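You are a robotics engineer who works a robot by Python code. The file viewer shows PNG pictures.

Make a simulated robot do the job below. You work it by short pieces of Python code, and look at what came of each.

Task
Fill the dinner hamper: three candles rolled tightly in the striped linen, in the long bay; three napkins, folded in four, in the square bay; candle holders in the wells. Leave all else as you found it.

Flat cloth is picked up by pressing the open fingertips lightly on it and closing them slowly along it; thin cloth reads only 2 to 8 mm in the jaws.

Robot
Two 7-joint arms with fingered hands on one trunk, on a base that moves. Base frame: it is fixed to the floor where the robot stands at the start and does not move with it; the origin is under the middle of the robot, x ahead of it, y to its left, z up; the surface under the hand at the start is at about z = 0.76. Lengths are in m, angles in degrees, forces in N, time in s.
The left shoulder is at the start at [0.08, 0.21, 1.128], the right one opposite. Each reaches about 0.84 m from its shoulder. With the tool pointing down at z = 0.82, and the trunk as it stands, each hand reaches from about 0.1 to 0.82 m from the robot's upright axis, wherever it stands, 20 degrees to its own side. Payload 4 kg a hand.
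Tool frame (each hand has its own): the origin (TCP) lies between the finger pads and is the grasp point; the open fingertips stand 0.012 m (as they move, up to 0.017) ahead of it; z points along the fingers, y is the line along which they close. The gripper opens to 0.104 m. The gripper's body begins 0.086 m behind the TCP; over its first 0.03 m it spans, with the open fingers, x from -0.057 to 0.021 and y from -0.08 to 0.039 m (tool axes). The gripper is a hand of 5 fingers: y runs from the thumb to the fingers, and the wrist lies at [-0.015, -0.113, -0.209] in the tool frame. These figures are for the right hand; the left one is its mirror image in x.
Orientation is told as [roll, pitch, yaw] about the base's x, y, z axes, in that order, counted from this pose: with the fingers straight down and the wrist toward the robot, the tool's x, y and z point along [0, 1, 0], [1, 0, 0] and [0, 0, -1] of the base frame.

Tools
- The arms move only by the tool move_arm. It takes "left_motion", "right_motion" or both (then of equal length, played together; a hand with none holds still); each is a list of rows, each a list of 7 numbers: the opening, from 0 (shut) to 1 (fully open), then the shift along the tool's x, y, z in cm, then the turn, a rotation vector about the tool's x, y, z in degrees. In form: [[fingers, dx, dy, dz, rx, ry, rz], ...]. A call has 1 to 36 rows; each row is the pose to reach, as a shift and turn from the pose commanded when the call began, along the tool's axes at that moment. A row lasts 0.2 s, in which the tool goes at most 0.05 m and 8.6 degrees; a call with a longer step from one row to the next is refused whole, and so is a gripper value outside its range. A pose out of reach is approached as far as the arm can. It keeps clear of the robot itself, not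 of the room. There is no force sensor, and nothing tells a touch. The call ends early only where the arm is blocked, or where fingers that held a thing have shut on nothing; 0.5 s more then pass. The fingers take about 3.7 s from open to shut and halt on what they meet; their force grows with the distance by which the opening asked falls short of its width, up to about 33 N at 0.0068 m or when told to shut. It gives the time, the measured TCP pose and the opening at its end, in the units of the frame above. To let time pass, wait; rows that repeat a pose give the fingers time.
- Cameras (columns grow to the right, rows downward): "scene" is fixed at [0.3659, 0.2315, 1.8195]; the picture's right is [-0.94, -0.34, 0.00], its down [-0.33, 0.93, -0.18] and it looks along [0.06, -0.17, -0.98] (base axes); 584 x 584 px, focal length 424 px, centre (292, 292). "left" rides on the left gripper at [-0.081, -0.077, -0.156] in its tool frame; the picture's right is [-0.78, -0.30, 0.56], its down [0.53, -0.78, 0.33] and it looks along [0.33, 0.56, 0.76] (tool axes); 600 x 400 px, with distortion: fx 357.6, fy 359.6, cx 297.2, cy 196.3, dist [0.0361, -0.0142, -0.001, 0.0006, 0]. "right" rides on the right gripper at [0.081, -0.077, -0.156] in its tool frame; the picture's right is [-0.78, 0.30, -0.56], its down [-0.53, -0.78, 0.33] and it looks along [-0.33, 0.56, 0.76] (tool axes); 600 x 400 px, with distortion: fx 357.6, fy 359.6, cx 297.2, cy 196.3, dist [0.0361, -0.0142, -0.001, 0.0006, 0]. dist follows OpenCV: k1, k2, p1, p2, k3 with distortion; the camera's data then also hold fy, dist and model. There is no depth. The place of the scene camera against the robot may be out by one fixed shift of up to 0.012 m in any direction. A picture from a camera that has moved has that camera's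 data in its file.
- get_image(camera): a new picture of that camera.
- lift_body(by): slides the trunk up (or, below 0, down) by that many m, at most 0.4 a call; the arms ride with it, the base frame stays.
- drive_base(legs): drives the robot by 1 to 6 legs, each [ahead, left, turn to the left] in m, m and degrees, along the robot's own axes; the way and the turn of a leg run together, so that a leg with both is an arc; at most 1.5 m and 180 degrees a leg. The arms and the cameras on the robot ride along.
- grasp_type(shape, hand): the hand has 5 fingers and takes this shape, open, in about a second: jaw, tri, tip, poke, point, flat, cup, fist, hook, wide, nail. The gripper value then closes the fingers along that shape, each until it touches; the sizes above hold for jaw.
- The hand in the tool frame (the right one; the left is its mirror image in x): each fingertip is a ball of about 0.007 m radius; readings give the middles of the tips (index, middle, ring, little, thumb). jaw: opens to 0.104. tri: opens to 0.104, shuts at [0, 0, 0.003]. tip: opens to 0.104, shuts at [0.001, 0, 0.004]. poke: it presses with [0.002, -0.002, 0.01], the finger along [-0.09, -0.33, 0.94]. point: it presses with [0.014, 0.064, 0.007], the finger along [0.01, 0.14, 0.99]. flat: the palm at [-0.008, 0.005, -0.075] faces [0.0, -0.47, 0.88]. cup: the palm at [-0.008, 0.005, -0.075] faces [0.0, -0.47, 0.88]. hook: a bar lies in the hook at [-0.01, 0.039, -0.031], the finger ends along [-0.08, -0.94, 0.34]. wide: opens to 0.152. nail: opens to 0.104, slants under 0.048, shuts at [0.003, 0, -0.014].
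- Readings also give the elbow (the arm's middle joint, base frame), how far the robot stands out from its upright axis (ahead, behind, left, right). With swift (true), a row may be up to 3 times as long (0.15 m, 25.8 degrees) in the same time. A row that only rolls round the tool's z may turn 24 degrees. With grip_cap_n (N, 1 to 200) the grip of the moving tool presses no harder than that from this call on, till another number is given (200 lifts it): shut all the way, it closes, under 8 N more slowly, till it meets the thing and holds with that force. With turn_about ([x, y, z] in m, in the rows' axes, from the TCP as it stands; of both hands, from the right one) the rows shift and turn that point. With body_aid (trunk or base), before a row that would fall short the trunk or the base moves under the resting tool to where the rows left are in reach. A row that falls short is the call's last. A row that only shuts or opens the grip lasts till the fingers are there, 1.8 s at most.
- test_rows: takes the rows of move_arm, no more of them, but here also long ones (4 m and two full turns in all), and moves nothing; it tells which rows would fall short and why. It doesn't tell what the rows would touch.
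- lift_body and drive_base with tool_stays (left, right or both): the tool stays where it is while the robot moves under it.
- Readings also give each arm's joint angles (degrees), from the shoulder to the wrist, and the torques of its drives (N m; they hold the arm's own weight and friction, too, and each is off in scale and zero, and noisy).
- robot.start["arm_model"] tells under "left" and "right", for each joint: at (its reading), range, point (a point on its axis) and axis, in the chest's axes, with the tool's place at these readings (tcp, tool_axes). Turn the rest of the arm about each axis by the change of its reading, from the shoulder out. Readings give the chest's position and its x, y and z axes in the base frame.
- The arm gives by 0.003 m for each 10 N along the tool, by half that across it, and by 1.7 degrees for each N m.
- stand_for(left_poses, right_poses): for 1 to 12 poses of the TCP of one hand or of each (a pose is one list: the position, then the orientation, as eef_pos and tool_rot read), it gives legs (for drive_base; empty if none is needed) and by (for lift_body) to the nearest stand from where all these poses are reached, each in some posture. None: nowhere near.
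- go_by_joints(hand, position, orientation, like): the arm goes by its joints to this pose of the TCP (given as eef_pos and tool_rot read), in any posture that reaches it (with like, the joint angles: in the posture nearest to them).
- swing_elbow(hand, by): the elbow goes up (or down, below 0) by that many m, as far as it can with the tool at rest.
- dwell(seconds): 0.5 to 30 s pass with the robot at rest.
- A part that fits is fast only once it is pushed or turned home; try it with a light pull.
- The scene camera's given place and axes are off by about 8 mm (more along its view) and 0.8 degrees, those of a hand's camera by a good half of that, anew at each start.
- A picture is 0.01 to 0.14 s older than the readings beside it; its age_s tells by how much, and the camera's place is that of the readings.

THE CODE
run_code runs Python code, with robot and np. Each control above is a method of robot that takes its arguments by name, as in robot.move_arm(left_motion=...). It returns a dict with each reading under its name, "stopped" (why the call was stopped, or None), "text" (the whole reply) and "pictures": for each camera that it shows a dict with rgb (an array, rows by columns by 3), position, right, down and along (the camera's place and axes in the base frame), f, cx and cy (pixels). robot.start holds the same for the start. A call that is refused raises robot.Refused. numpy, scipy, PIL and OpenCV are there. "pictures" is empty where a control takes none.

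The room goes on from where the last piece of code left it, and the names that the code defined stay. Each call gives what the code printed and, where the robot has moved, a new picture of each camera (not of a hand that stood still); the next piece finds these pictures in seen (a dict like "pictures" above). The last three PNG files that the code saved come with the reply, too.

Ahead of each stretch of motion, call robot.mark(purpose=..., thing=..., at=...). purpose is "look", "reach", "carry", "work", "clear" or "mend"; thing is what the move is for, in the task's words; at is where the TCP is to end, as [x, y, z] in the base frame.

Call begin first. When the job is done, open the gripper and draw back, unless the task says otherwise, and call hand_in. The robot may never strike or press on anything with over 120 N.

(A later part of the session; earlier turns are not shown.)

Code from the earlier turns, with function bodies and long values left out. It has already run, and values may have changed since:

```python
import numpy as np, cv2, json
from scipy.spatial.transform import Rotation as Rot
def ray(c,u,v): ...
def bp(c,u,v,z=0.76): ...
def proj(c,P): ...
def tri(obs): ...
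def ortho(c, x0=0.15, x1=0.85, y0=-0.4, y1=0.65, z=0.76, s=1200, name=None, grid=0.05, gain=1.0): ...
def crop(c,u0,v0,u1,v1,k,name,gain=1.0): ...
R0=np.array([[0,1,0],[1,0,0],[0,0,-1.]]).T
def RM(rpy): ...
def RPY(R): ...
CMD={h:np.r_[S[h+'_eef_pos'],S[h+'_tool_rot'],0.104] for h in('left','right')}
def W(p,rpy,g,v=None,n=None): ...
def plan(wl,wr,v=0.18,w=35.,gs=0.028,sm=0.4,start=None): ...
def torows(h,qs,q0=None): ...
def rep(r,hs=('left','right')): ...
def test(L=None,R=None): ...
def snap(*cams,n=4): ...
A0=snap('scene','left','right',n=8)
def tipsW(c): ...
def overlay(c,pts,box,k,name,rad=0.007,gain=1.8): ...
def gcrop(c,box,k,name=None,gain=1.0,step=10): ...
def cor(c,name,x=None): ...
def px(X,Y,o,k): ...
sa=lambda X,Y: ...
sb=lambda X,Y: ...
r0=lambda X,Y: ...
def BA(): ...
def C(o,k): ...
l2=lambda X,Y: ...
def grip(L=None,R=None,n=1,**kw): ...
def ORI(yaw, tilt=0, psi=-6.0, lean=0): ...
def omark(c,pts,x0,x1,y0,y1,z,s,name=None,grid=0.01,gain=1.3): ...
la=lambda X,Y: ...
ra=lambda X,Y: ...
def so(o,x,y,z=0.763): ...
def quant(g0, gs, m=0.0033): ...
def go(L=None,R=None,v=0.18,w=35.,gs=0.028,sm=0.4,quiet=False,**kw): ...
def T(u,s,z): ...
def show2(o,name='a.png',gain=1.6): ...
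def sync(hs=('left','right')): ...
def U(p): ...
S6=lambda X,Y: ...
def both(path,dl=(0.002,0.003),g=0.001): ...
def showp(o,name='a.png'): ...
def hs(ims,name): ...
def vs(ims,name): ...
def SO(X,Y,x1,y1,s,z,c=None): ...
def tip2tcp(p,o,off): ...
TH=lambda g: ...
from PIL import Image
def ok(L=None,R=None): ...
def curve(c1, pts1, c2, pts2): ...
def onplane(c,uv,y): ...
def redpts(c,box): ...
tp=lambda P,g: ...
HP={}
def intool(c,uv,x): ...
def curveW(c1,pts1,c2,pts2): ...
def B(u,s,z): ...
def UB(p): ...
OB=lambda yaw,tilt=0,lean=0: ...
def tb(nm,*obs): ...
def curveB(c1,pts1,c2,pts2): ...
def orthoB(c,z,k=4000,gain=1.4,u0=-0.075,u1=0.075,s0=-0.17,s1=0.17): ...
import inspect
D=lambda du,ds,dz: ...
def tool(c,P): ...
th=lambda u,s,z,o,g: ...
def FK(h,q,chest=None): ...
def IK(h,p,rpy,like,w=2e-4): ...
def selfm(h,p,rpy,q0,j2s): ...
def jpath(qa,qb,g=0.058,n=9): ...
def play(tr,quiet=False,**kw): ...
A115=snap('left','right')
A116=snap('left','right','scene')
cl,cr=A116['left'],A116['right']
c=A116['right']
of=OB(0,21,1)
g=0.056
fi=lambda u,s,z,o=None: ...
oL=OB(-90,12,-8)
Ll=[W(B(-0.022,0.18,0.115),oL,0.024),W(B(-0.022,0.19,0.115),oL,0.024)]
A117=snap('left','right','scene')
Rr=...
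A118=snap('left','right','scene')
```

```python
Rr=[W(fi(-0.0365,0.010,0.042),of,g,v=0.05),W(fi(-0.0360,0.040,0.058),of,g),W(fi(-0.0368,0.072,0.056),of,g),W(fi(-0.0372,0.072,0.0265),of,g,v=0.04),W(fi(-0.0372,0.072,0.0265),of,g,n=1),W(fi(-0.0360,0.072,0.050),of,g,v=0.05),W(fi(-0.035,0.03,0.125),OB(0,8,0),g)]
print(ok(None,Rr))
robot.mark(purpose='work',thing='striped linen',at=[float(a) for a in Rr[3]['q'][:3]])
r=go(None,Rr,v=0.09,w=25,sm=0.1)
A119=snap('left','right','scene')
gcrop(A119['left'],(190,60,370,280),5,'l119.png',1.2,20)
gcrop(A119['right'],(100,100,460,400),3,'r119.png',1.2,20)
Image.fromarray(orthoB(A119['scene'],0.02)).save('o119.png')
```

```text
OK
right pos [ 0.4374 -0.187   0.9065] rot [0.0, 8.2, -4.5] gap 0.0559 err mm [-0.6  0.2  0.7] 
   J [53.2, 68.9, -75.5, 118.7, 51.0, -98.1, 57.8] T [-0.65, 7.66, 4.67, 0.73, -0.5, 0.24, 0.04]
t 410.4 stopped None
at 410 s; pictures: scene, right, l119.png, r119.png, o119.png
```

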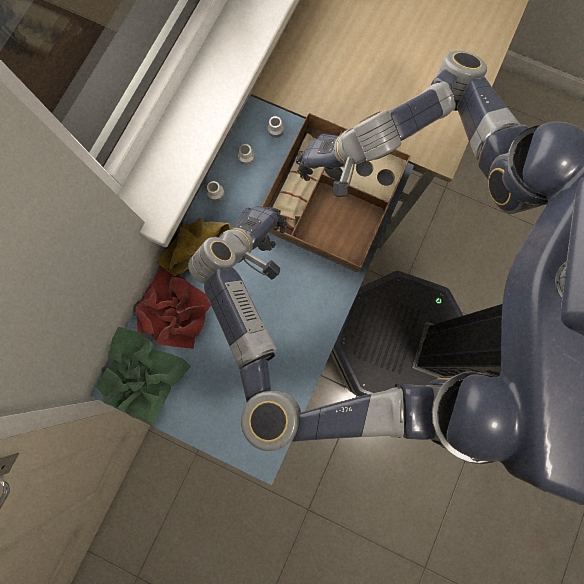

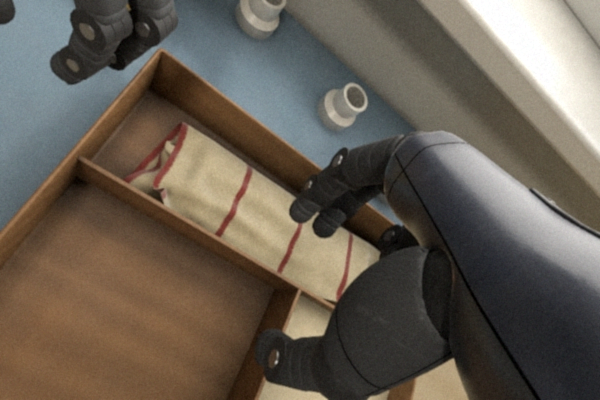

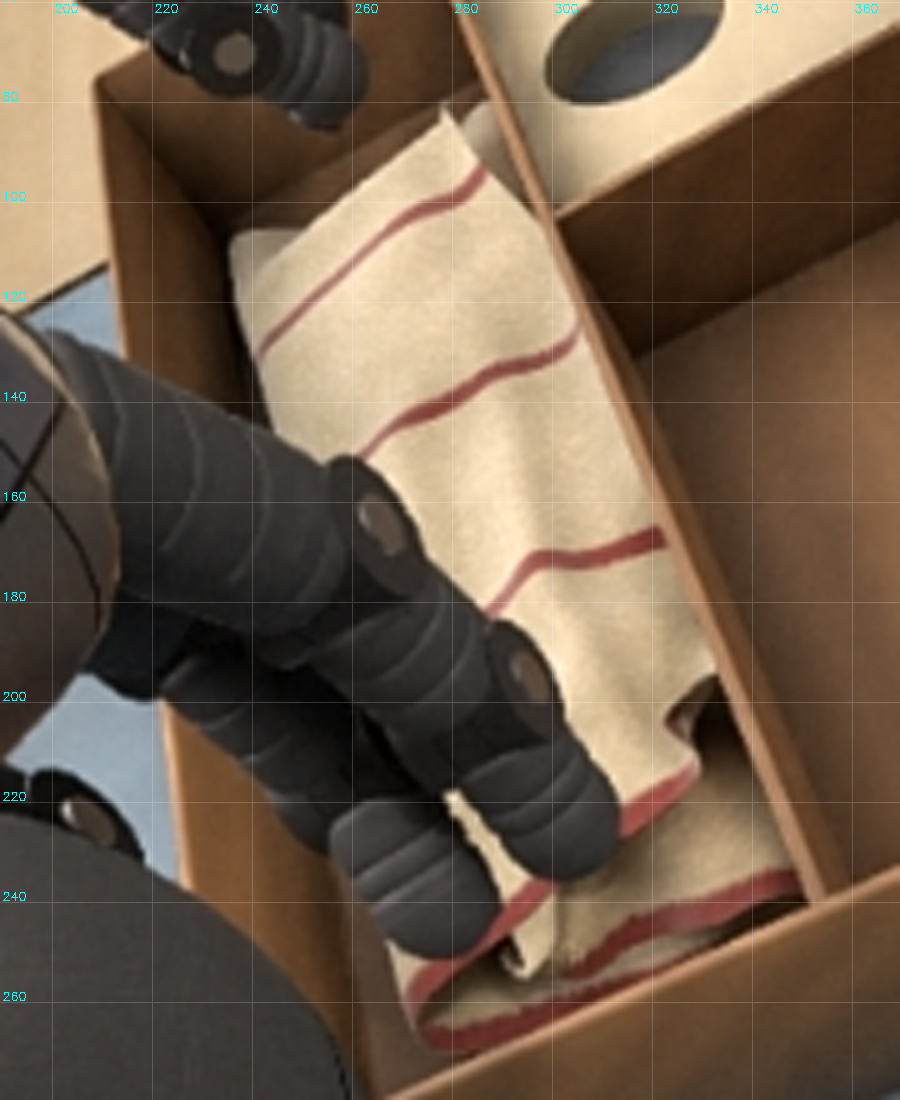

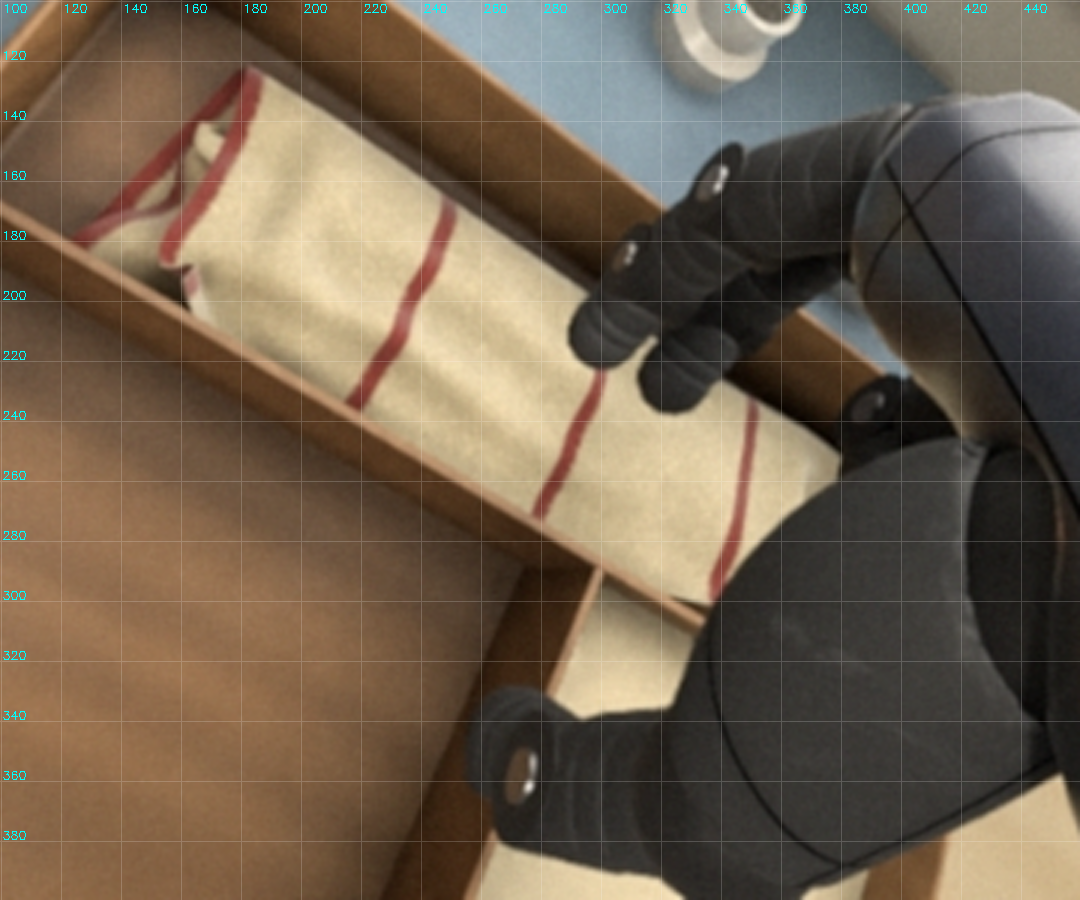

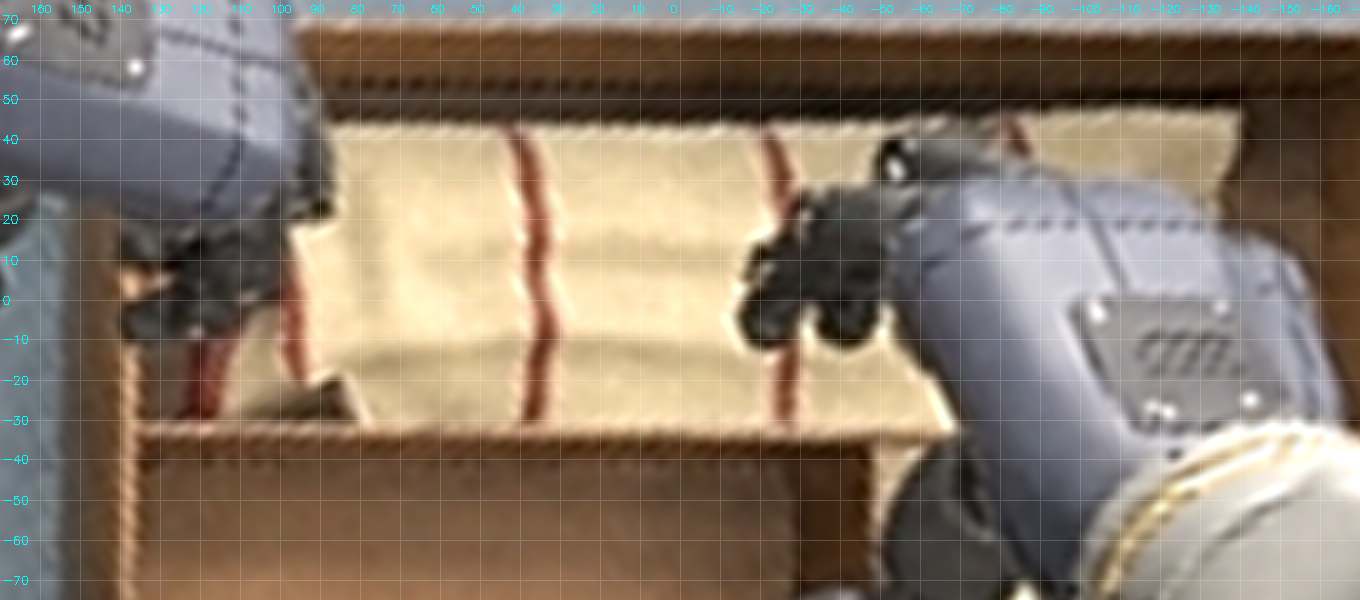

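```python
print(A0.keys())
ortho(A119['scene'],0.5,0.85,-0.1,0.55,z=0.775,s=2400,name='n119.png',grid=0.05,gain=1.5)
ortho(A0['scene'],0.5,0.85,-0.1,0.55,z=0.775,s=2400,name='n0.png',grid=0.05,gain=1.5)
Image.fromarray(np.hstack([A0['left']['rgb'],A0['right']['rgb']]).astype('uint8')).save('h0.png')
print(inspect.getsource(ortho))
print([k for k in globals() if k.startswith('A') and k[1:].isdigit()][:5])
```

```text
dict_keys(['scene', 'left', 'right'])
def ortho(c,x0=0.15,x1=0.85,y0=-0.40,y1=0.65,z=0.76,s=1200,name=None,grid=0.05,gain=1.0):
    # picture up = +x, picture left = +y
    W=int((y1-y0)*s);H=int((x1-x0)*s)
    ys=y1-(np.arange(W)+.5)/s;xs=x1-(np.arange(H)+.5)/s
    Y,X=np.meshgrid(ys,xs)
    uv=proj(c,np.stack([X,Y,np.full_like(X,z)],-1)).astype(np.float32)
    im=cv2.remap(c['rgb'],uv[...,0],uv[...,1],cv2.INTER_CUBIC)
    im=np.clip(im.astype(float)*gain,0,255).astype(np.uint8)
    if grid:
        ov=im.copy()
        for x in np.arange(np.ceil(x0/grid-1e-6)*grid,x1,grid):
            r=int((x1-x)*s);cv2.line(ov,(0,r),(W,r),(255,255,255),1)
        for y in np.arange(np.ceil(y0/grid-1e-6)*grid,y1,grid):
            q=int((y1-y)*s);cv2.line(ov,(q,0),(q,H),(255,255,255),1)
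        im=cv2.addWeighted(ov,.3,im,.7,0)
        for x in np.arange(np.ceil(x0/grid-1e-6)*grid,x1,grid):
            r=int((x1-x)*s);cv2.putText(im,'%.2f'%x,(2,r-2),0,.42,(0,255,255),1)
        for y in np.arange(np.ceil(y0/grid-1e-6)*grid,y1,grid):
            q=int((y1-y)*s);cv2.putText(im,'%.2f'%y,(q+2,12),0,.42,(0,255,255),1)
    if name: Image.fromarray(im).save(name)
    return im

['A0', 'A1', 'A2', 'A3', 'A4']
at 410 s; pictures: n119.png, n0.png, h0.png
```

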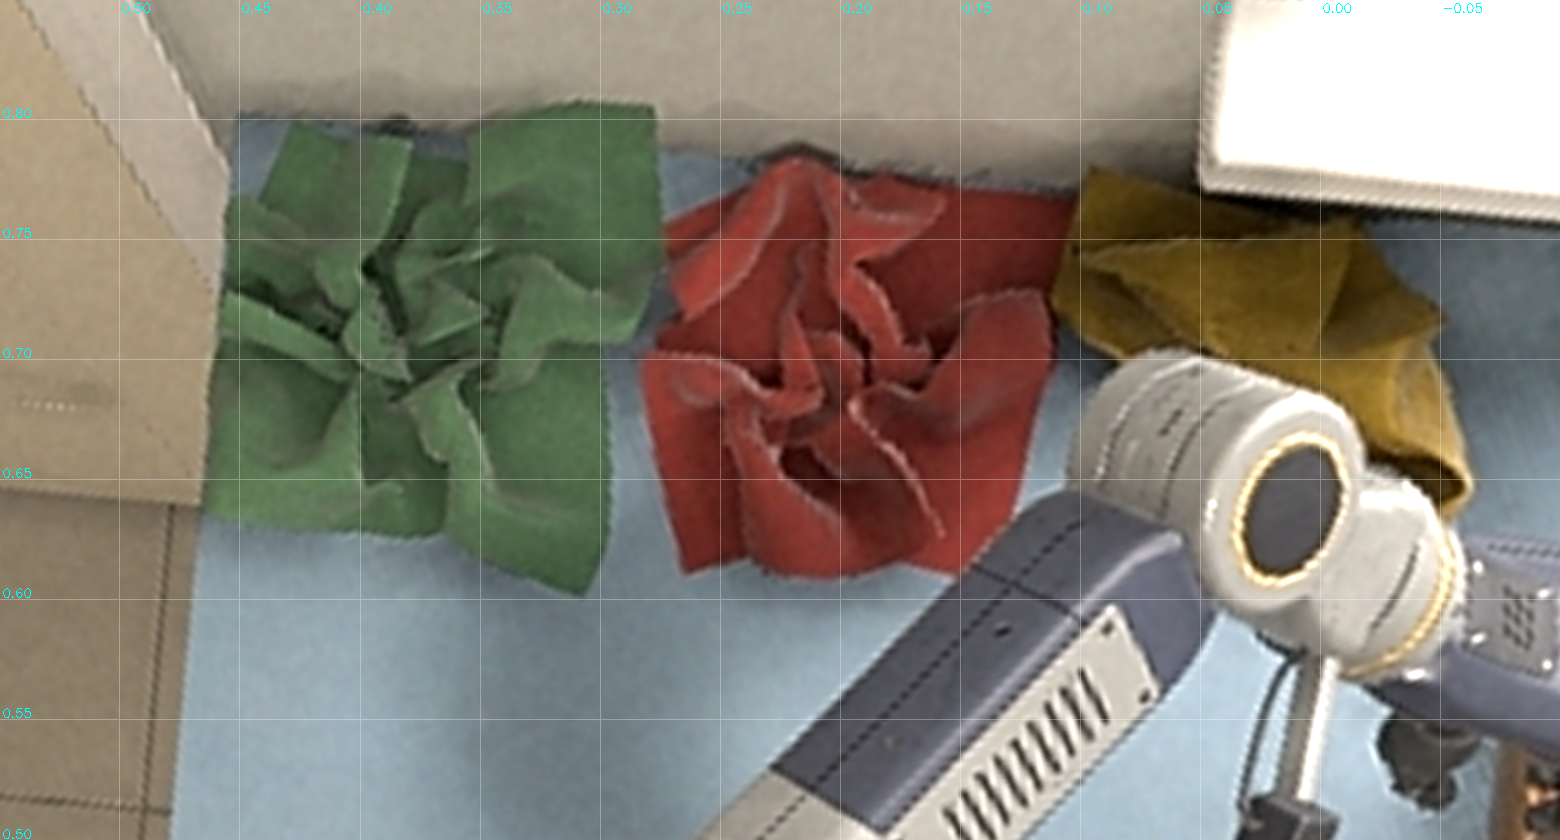

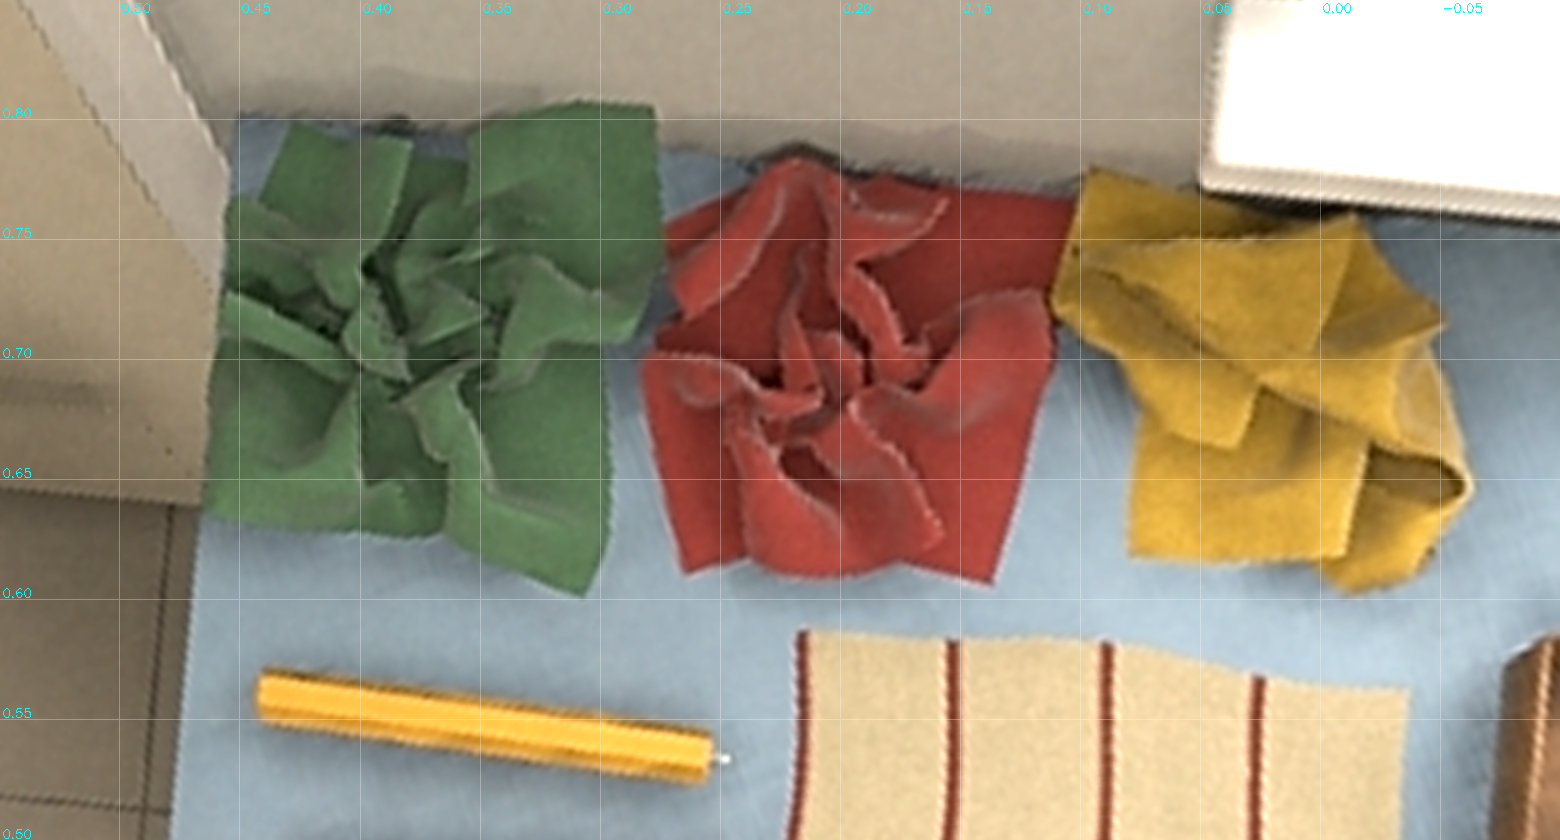

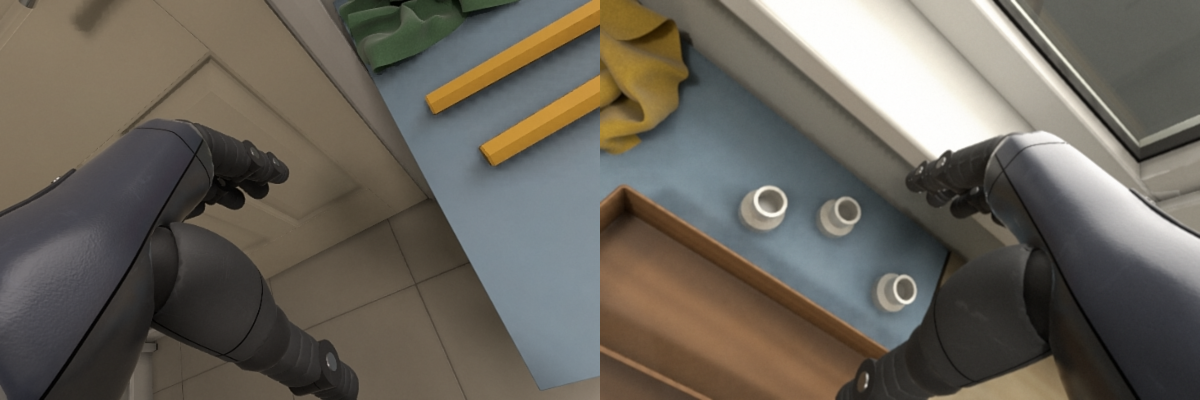

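```python
O=lambda yaw,tilt=0,lean=0: ORI(yaw,tilt,0.,lean)
def P7(p,o): return [float(a) for a in np.r_[p,o]]
Lp=[P7((0.62,0.262,0.771),O(-28,-10)),P7((0.50,0.31,0.771),O(-35)),P7((0.40,0.31,1.04),O(-35,-20)),P7((0.52,0.31,0.90),O(-35,-20)),P7((0.37,0.31,0.775),O(-35,10)),P7((0.655,0.45,0.771),O(-35,-10))]
Rp=[P7((0.615,0.16,0.771),O(28,-10)),P7((0.50,0.11,0.771),O(35)),P7((0.40,0.11,1.04),O(35,-20)),P7((0.52,0.11,0.90),O(35,-20)),P7((0.37,0.11,0.775),O(35,10)),P7((0.62,0.33,0.771),O(35,-10))]
for i in range(6):
    s=robot.stand_for(left_poses=[Lp[i]],right_poses=[Rp[i]]);print(i,s['text'][:200].replace('\n',' | '))
s=robot.stand_for(left_poses=Lp,right_poses=Rp);print(s['text'][:300])
for h,PP,lk in [('left',Lp,[-45,70,55,100,-48,-98,-33]),('right',Rp,[45,70,-55,100,48,-98,33])]:
    am=robot.start['arm_model'][h];print(h,am['at'],am['range'])
    for p in PP:
        q=IK(h,np.array(p[:3]),p[3:],np.array(am['at']));print('  ',q.round(0),np.linalg.norm(FK(h,q)[0]-p[:3]).round(4))
```

```text
0 legs: [[0.075, 0.0, 0.0]] | by: 0.0
1 legs: [] | by: 0.0
2 legs: [] | by: 0.0
3 legs: [] | by: 0.1
4 legs: [] | by: 0.0
5 legs: [[0.15, 0.15, 0.0]] | by: 0.0
legs: [[0.0, 0.3, 0.0]]
by: -0.1
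left [84.51, 56.71, -36.75, 83.31, 59.91, -95.33, -28.51] [[-107.0, 107.0], [-66.0, 124.0], [-147.0, 147.0], [2.0, 147.0], [-164.0, 164.0], [-115.0, 115.0], [-172.0, 172.0]]
   [ 46.  41. -52.  73.  49. -57. -30.] 0.0
   [ 66.  36. -56.  87.  54. -79. -40.] 0.0
   [ 77.  55. -34. 121.  82. -98. -19.] 0.0
   [ 68.  38. -49. 103.  60. -76. -39.] 0.0
   [ 87.  24. -63. 106.  49. -99. -41.] 0.0
   [ 42.  63. -32.  24.  71. -63. -79.] 0.0
right [44.65, 70.36, -53.67, 100.34, 48.65, -98.02, 33.5] [[-107.0, 107.0], [-66.0, 124.0], [-147.0, 147.0], [2.0, 147.0], [-164.0, 164.0], [-115.0, 115.0], [-172.0, 172.0]]
   [-14.  62. -70.  47.  24. -49.  41.] 0.0
   [  4.  52. -74.  79.  29. -64.  36.] 0.0
   [  -4.   82.  -65.  111.   35. -104.   54.] 0.0
   [  5.  62. -75.  93.  18. -73.  43.] 0.0
   [  7.  46. -79.  97.  29. -79.  47.] 0.0
   [-51.  73. -65.  -8.  41. -16.  27.] 0.0194
at 410 s; pictures: scene
```

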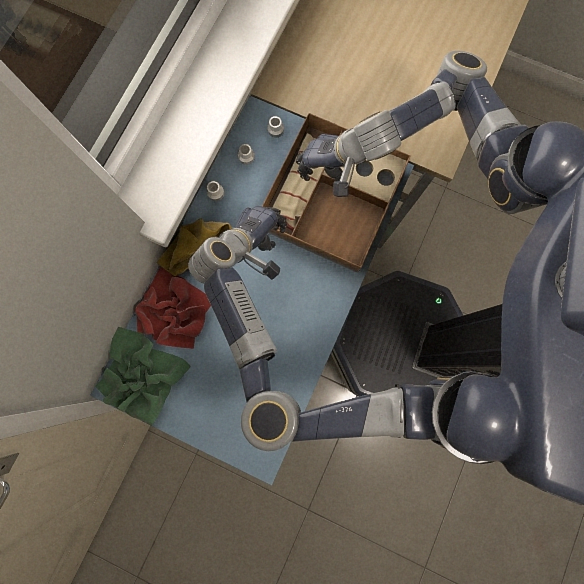

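```python
robot.mark(purpose='reach',thing='napkins',at=[0.495,0.138,0.879])
r=robot.drive_base(legs=[[0.0,0.17,0.0]])
LAST=r;print(r['stopped']);print(r['text'][-700:])
old={h:CMD[h].copy() for h in CMD};sync()
for h in CMD: print(h,CMD[h]-old[h])
A120=snap('left','right','scene')
c=A120['right'];g_=gcrop(c,(0,0,600,400),2,None,1.2,50)
for k,v in HP.items() if isinstance(HP,dict) else enumerate(HP):
    u=proj(c,np.array(v,float));cv2.circle(g_,(int(u[0]*2+1),int(u[1]*2+1)),4,(0,255,0),1)
Image.fromarray(g_).save('r120.png')
ortho(A120['scene'],0.25,0.85,-0.1,0.55,z=0.765,s=1800,name='n120.png',grid=0.05,gain=1.3)
```

```text
None
0.498, 1.093]
right_eef_pos: [0.4375, -0.0144, 0.9065]
right_tool_rot: [-0.1, 8.2, -4.5]
right_finger_gap: 0.0559
right_shape: tri
right_fingertips: [[0.0086, 0.0355, 0.0045], [-0.0092, 0.0348, 0.0031], [-0.0244, -0.0077, -0.0546], [-0.0357, -0.0088, -0.0618], [-0.0016, -0.037, 0.003]]
right_joint angles: [53.1, 68.9, -75.5, 118.7, 51.0, -98.1, 57.8]
right_joint torques: [-0.76, 7.76, 4.31, 0.62, -0.61, 0.31, -0.04]
right_elbow: [0.232, -0.272, 1.014]
trunk travel left (down, up): [-0.501, 0.339]
robot x, y, heading: [0.0002, 0.1719, -0.0]
stands out: [0.62, 0.27, 0.39, 0.52]
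chest position: [0.0033, 0.1719, 1.126]
chest axes: [[1.0, 0.0, -0.0029], [0.0, 1.0, -0.0003], [0.0029, 0.0003, 1.0]]
left [ 0.0001  0.1727  0.0001 -0.0855 -0.0759  0.1263  0.    ]
right [-0.0005  0.1728  0.0007 -0.1     0.2     0.2     0.    ]
at 412 s; pictures: scene, right, left, r120.png, n120.png
```

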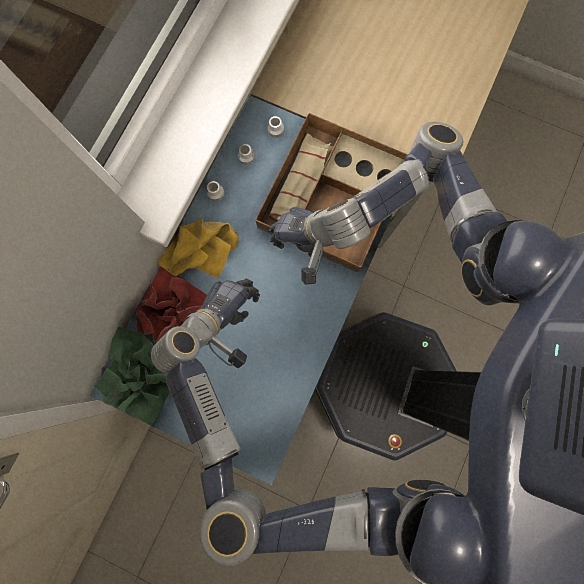

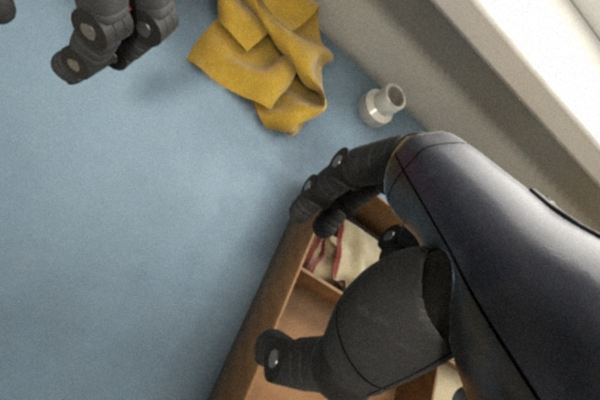

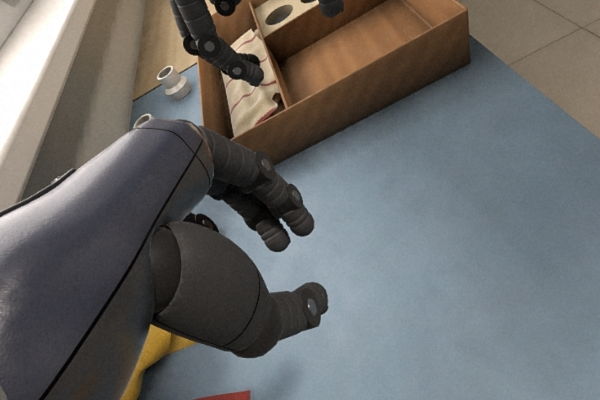

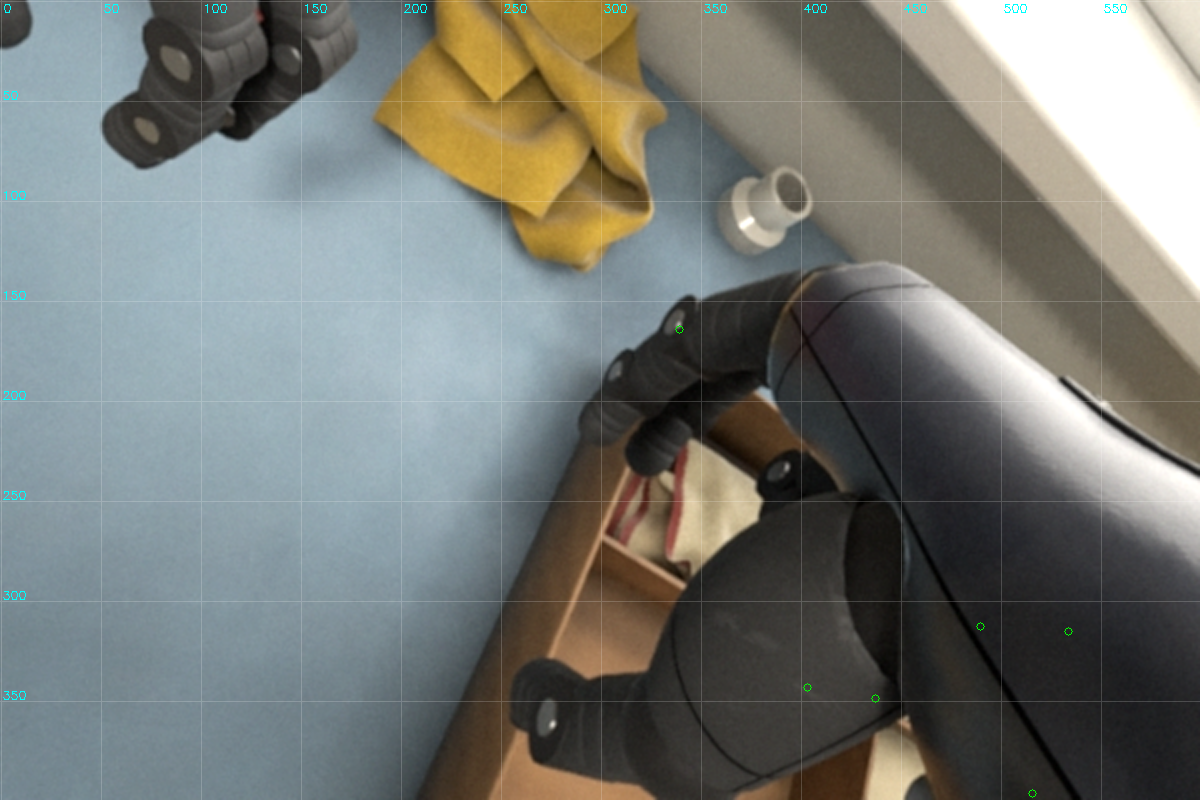

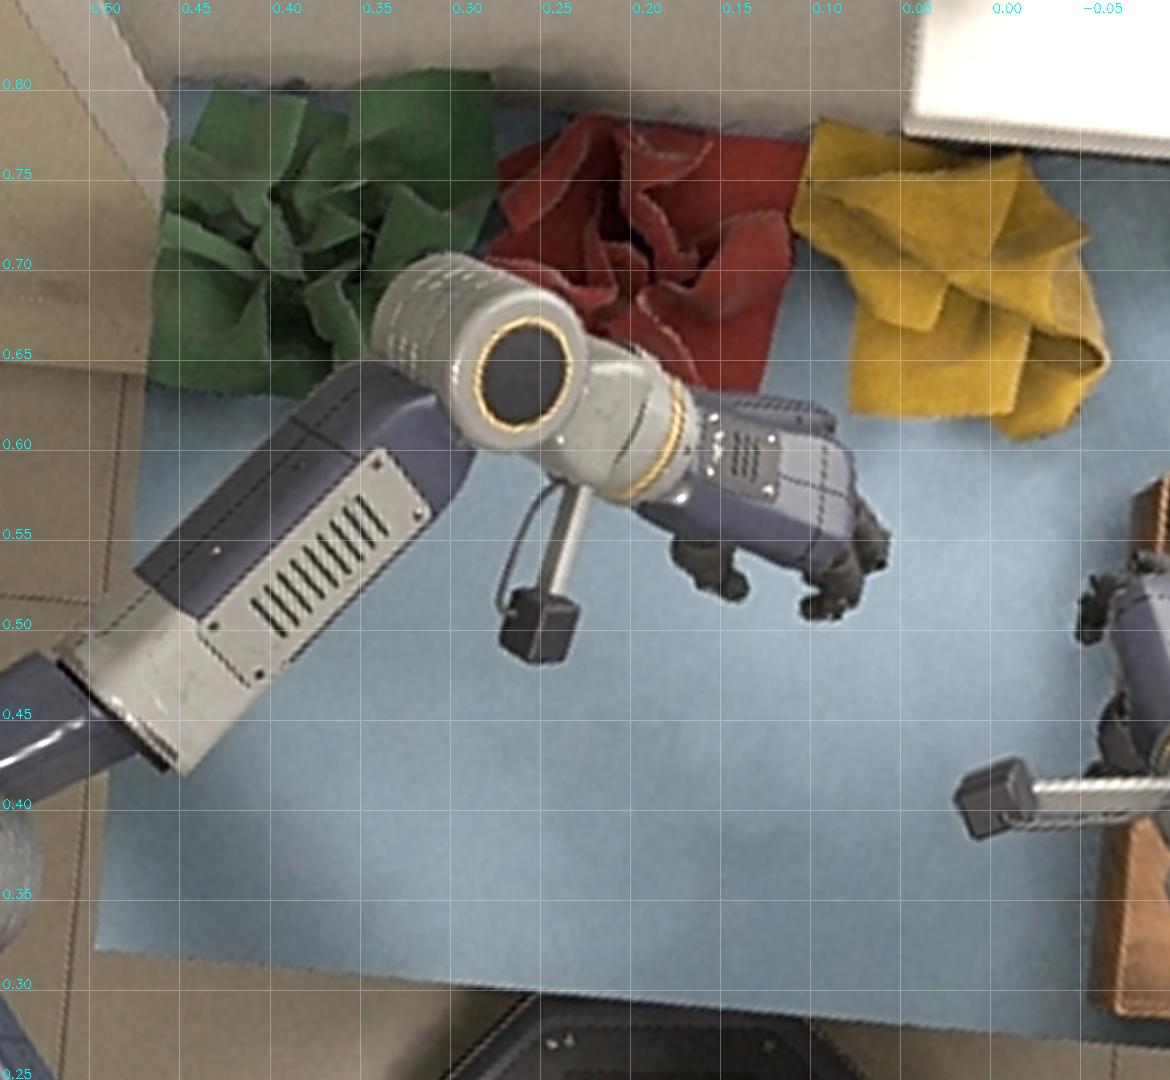

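```python
CH=np.array(LAST['chest position'])
def thw(p,o,g): return tip2tcp(np.array(p,float),o,np.array([0,-(g/2+0.007),0.003]))
oL=O(-33,-12,-4);oR=O(33,-12,4);g=0.022
print(oL,oR,RM(oL)[:,2],RM(oR)[:,2])
Ll=[W(thw((0.555,0.285,0.835),oL,g),oL,g)]
Rr=[W(thw((0.550,0.140,0.835),oR,g),oR,g)]
print(ok(Ll,Rr))
robot.mark(purpose='reach',thing='red napkin',at=[float(a) for a in Rr[-1]['q'][:3]])
r=go(Ll,Rr,v=0.16,w=38,sm=0.4)
A121=snap('left','right','scene')
show2(A121,'s121.png',1.4)
def o3(A,x0,x1,y0,y1,z,name,s=2400,gain=1.4,cams=('left','right')):
    Image.fromarray(np.hstack([ortho(A[k],x0,x1,y0,y1,z=z,s=s,grid=0.02,gain=gain) for k in cams])).save(name)
o3(A121,0.56,0.80,0.08,0.34,0.763,'o121.png',s=3000)
```

```text
[  3.2854 -12.2121 -33.7721] [ -3.2854 -12.2121  33.7721] [ 0.2074 -0.0698 -0.9758] [ 0.2074  0.0698 -0.9758]
OK
left pos [0.5695 0.2741 0.8419] rot [3.3, -12.3, -33.7] gap 0.0211 err mm [ 0.5 -1.3  0.2] 
   J [43.6, 87.8, -109.3, 95.7, 48.0, -29.2, 45.0] T [-0.84, 9.59, 6.63, 2.17, -0.29, 0.6, -0.01]
right pos [0.5644 0.1487 0.8413] rot [-3.3, -12.0, 33.8] gap 0.0229 err mm [ 0.4 -0.9 -0.4] 
   J [33.5, 63.7, -86.6, 93.6, 37.0, -52.2, 32.1] T [-0.85, 8.24, 5.73, 1.92, -0.47, 0.75, -0.04]
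t 416.1 stopped None
at 416 s; pictures: scene, right, left, s121.png, o121.png
```

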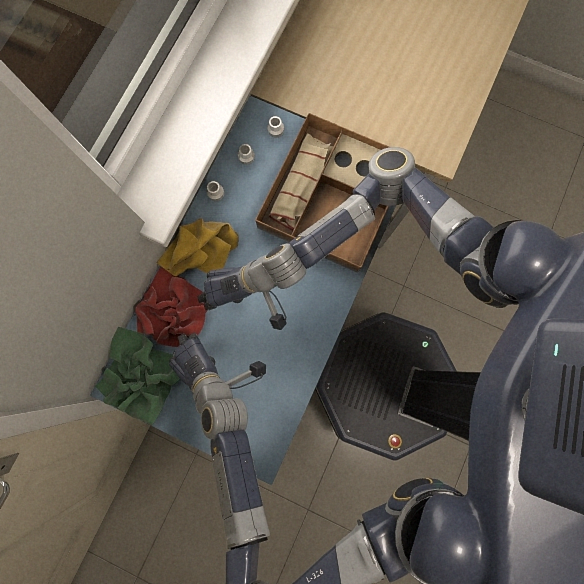

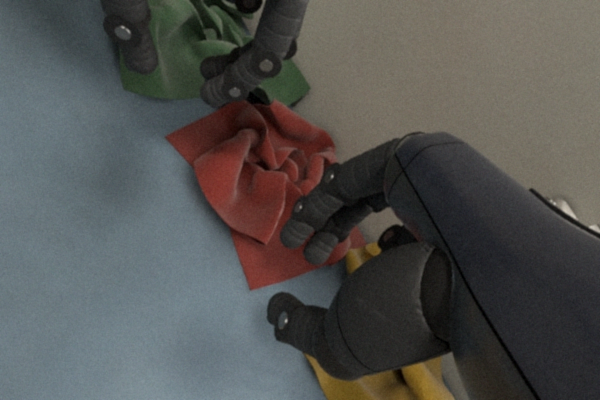

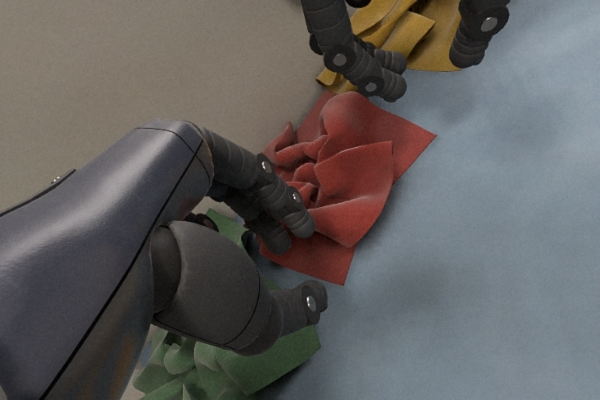

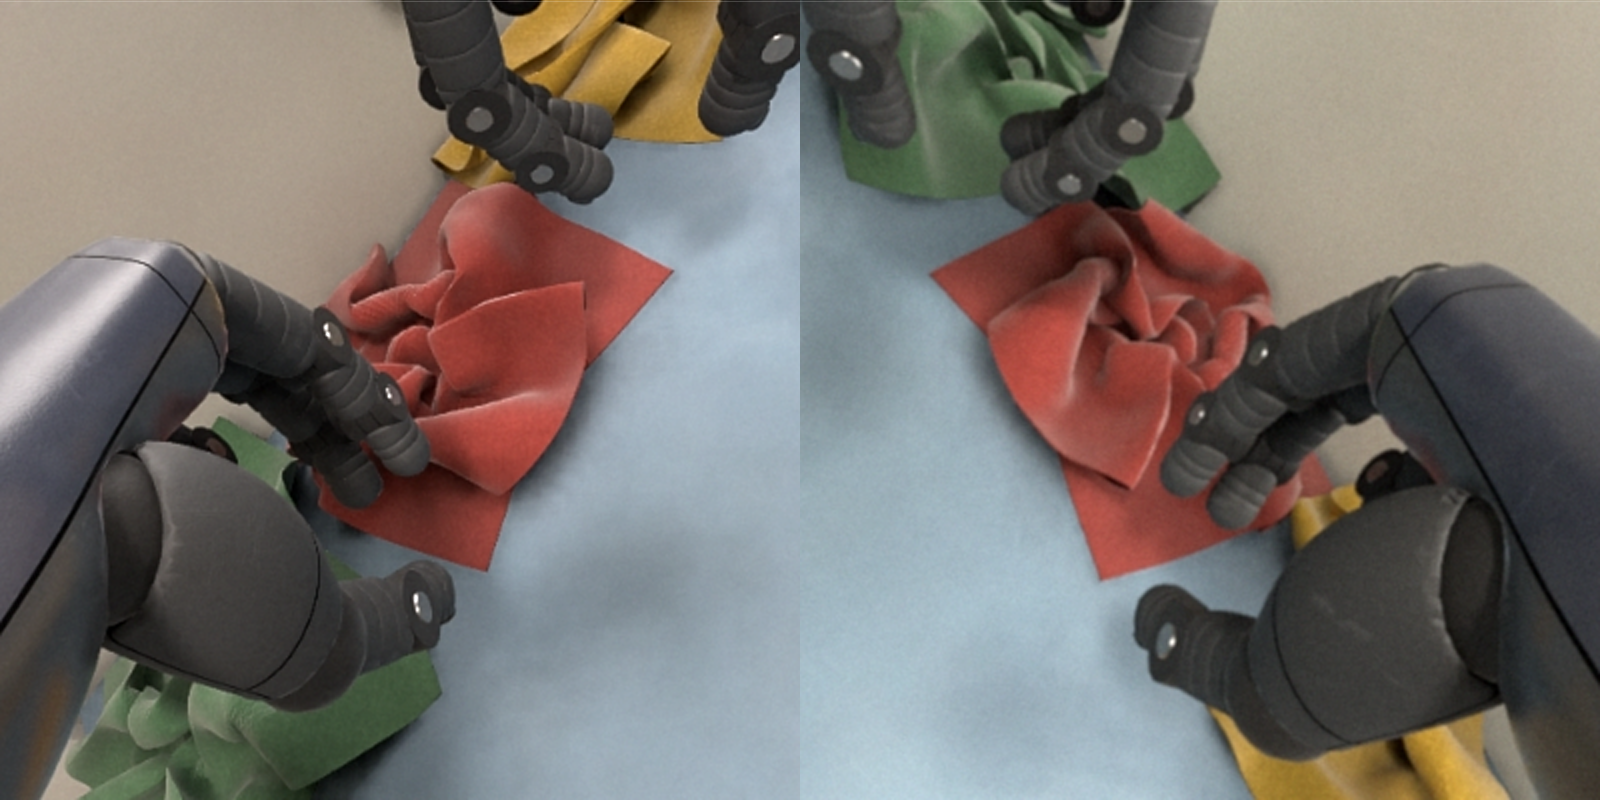

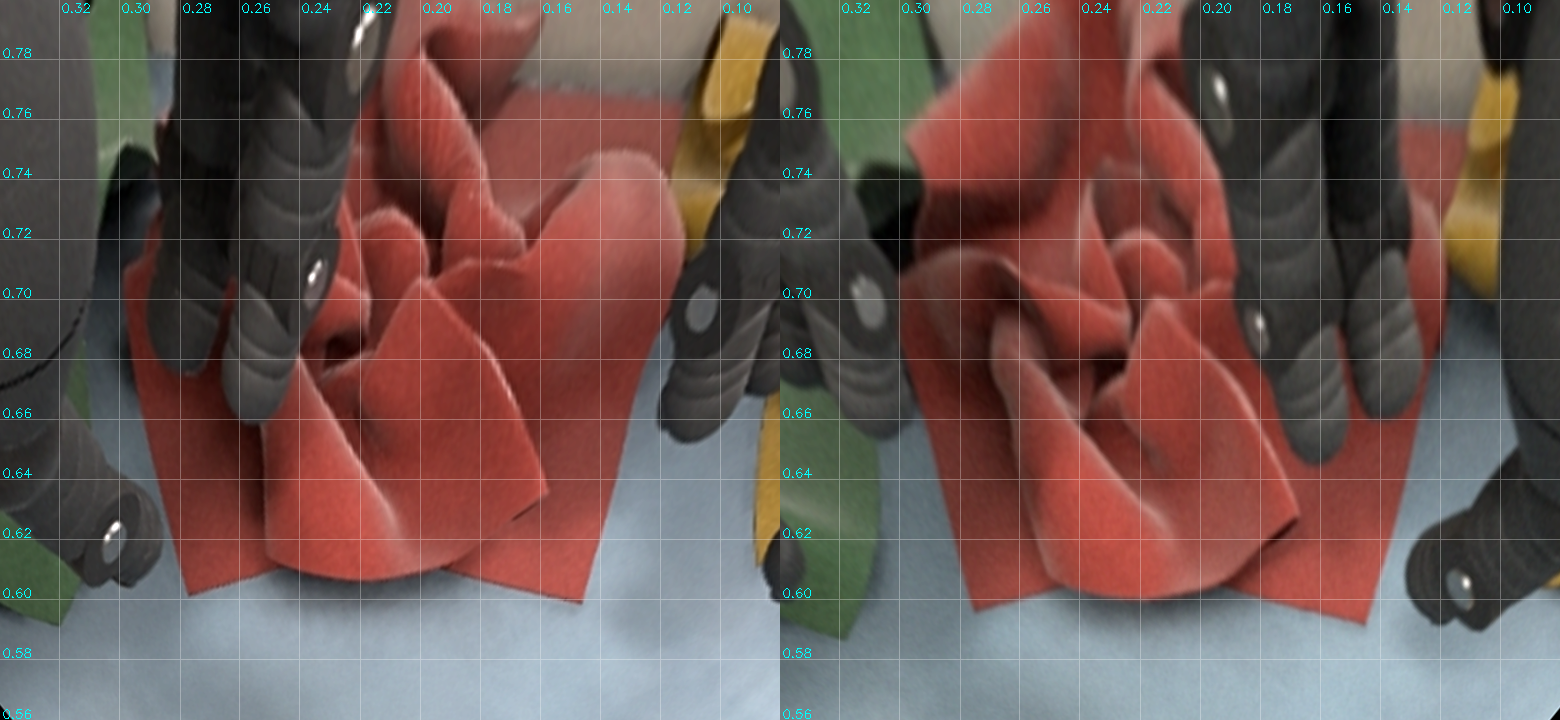

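```python
def OT(yaw,pitch=0,roll=0):
    R=Rot.from_euler('z',yaw,degrees=True).as_matrix()@Rot.from_euler('y',pitch,degrees=True).as_matrix()@Rot.from_euler('x',roll,degrees=True).as_matrix()@R0
    return RPY(R)
def TW(x,y,z,o,g,**k): return W(thw((x,y,z),o,g),o,g,**k)
ZP=0.767
oL=OT(-30,-32,-3);oR=OT(30,-32,3);g=0.030
oL2=OT(-38,-10,0);oR2=OT(38,-10,0)
Ll=[TW(0.612,0.267,0.795,oL,g),TW(0.617,0.2655,ZP,oL,g,v=0.05),TW(0.617,0.2655,ZP,oL,g,n=1),TW(0.57,0.280,ZP,oL,g,v=0.09),TW(0.51,0.312,ZP,oL2,0.044,v=0.09)]
Rr=[TW(0.609,0.155,0.795,oR,g),TW(0.614,0.157,ZP,oR,g,v=0.05),TW(0.614,0.157,ZP,oR,g,n=1),TW(0.565,0.142,ZP,oR,g,v=0.09),TW(0.495,0.112,ZP,oR2,0.044,v=0.09)]
print(ok(Ll,Rr))
robot.mark(purpose='reach',thing='red napkin',at=[float(a) for a in Rr[1]['q'][:3]])
r=go(Ll[:3],Rr[:3],v=0.12,w=35,sm=0.2)
A122=snap('left','right')
print(np.round(tipsW(A122['left'])[[0,1,4]],4),np.round(tipsW(A122['right'])[[0,1,4]],4))
robot.mark(purpose='work',thing='red napkin',at=[float(a) for a in Rr[-1]['q'][:3]])
r=go(Ll[3:],Rr[3:],v=0.09,w=30,sm=0.3)
A123=snap('left','right','scene')
show2(A122,'s122.png',1.4);show2(A123,'s123.png',1.4)
o3(A123,0.44,0.74,0.04,0.38,0.763,'o123.png',s=2300)
```

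```text
OK
left pos [0.6314 0.2552 0.7826] rot [-3.0, -31.8, -29.9] gap 0.0302 err mm [-0.5 -1.9  1.4] 
   J [45.3, 57.0, -98.7, 77.0, 20.1, -8.9, 43.2] T [-1.0, 8.52, 4.71, 4.78, -0.04, 0.67, -0.12]
right pos [0.6284 0.1644 0.7823] rot [2.9, -32.1, 30.1] gap 0.0299 err mm [-0.5 -1.   1.1] 
   J [33.3, 44.8, -82.4, 75.7, 17.0, -18.0, 32.0] T [-1.01, 7.3, 3.78, 2.62, -0.08, 0.38, -0.1]
t 418.2 stopped None
[[0.6447 0.2368 0.7909]
 [0.6539 0.2519 0.7897]
 [0.617  0.2643 0.7699]] [[0.6413 0.1829 0.7915]
 [0.6513 0.1673 0.791 ]
 [0.6151 0.1571 0.7692]]
left pos [0.533  0.292  0.7783] rot [0.2, -9.9, -37.9] gap 0.0463 err mm [ 0.9 -2.7  3.3] 
   J [45.2, 87.2, -122.4, 94.2, 43.2, -15.5, 49.1] T [-0.27, 7.63, 2.96, 2.29, -0.05, 0.38, -0.07]
right pos [0.5176 0.1283 0.779 ] rot [-0.1, -9.8, 38.0] gap 0.0486 err mm [ 0.5 -1.   4. ] 
   J [43.6, 59.9, -98.6, 96.2, 39.1, -42.0, 27.6] T [-0.1, 5.82, 2.5, 1.49, -0.1, -0.05, -0.14]
t 420.6 stopped None
at 421 s; pictures: scene, right, left, s122.png, s123.png, o123.png
```

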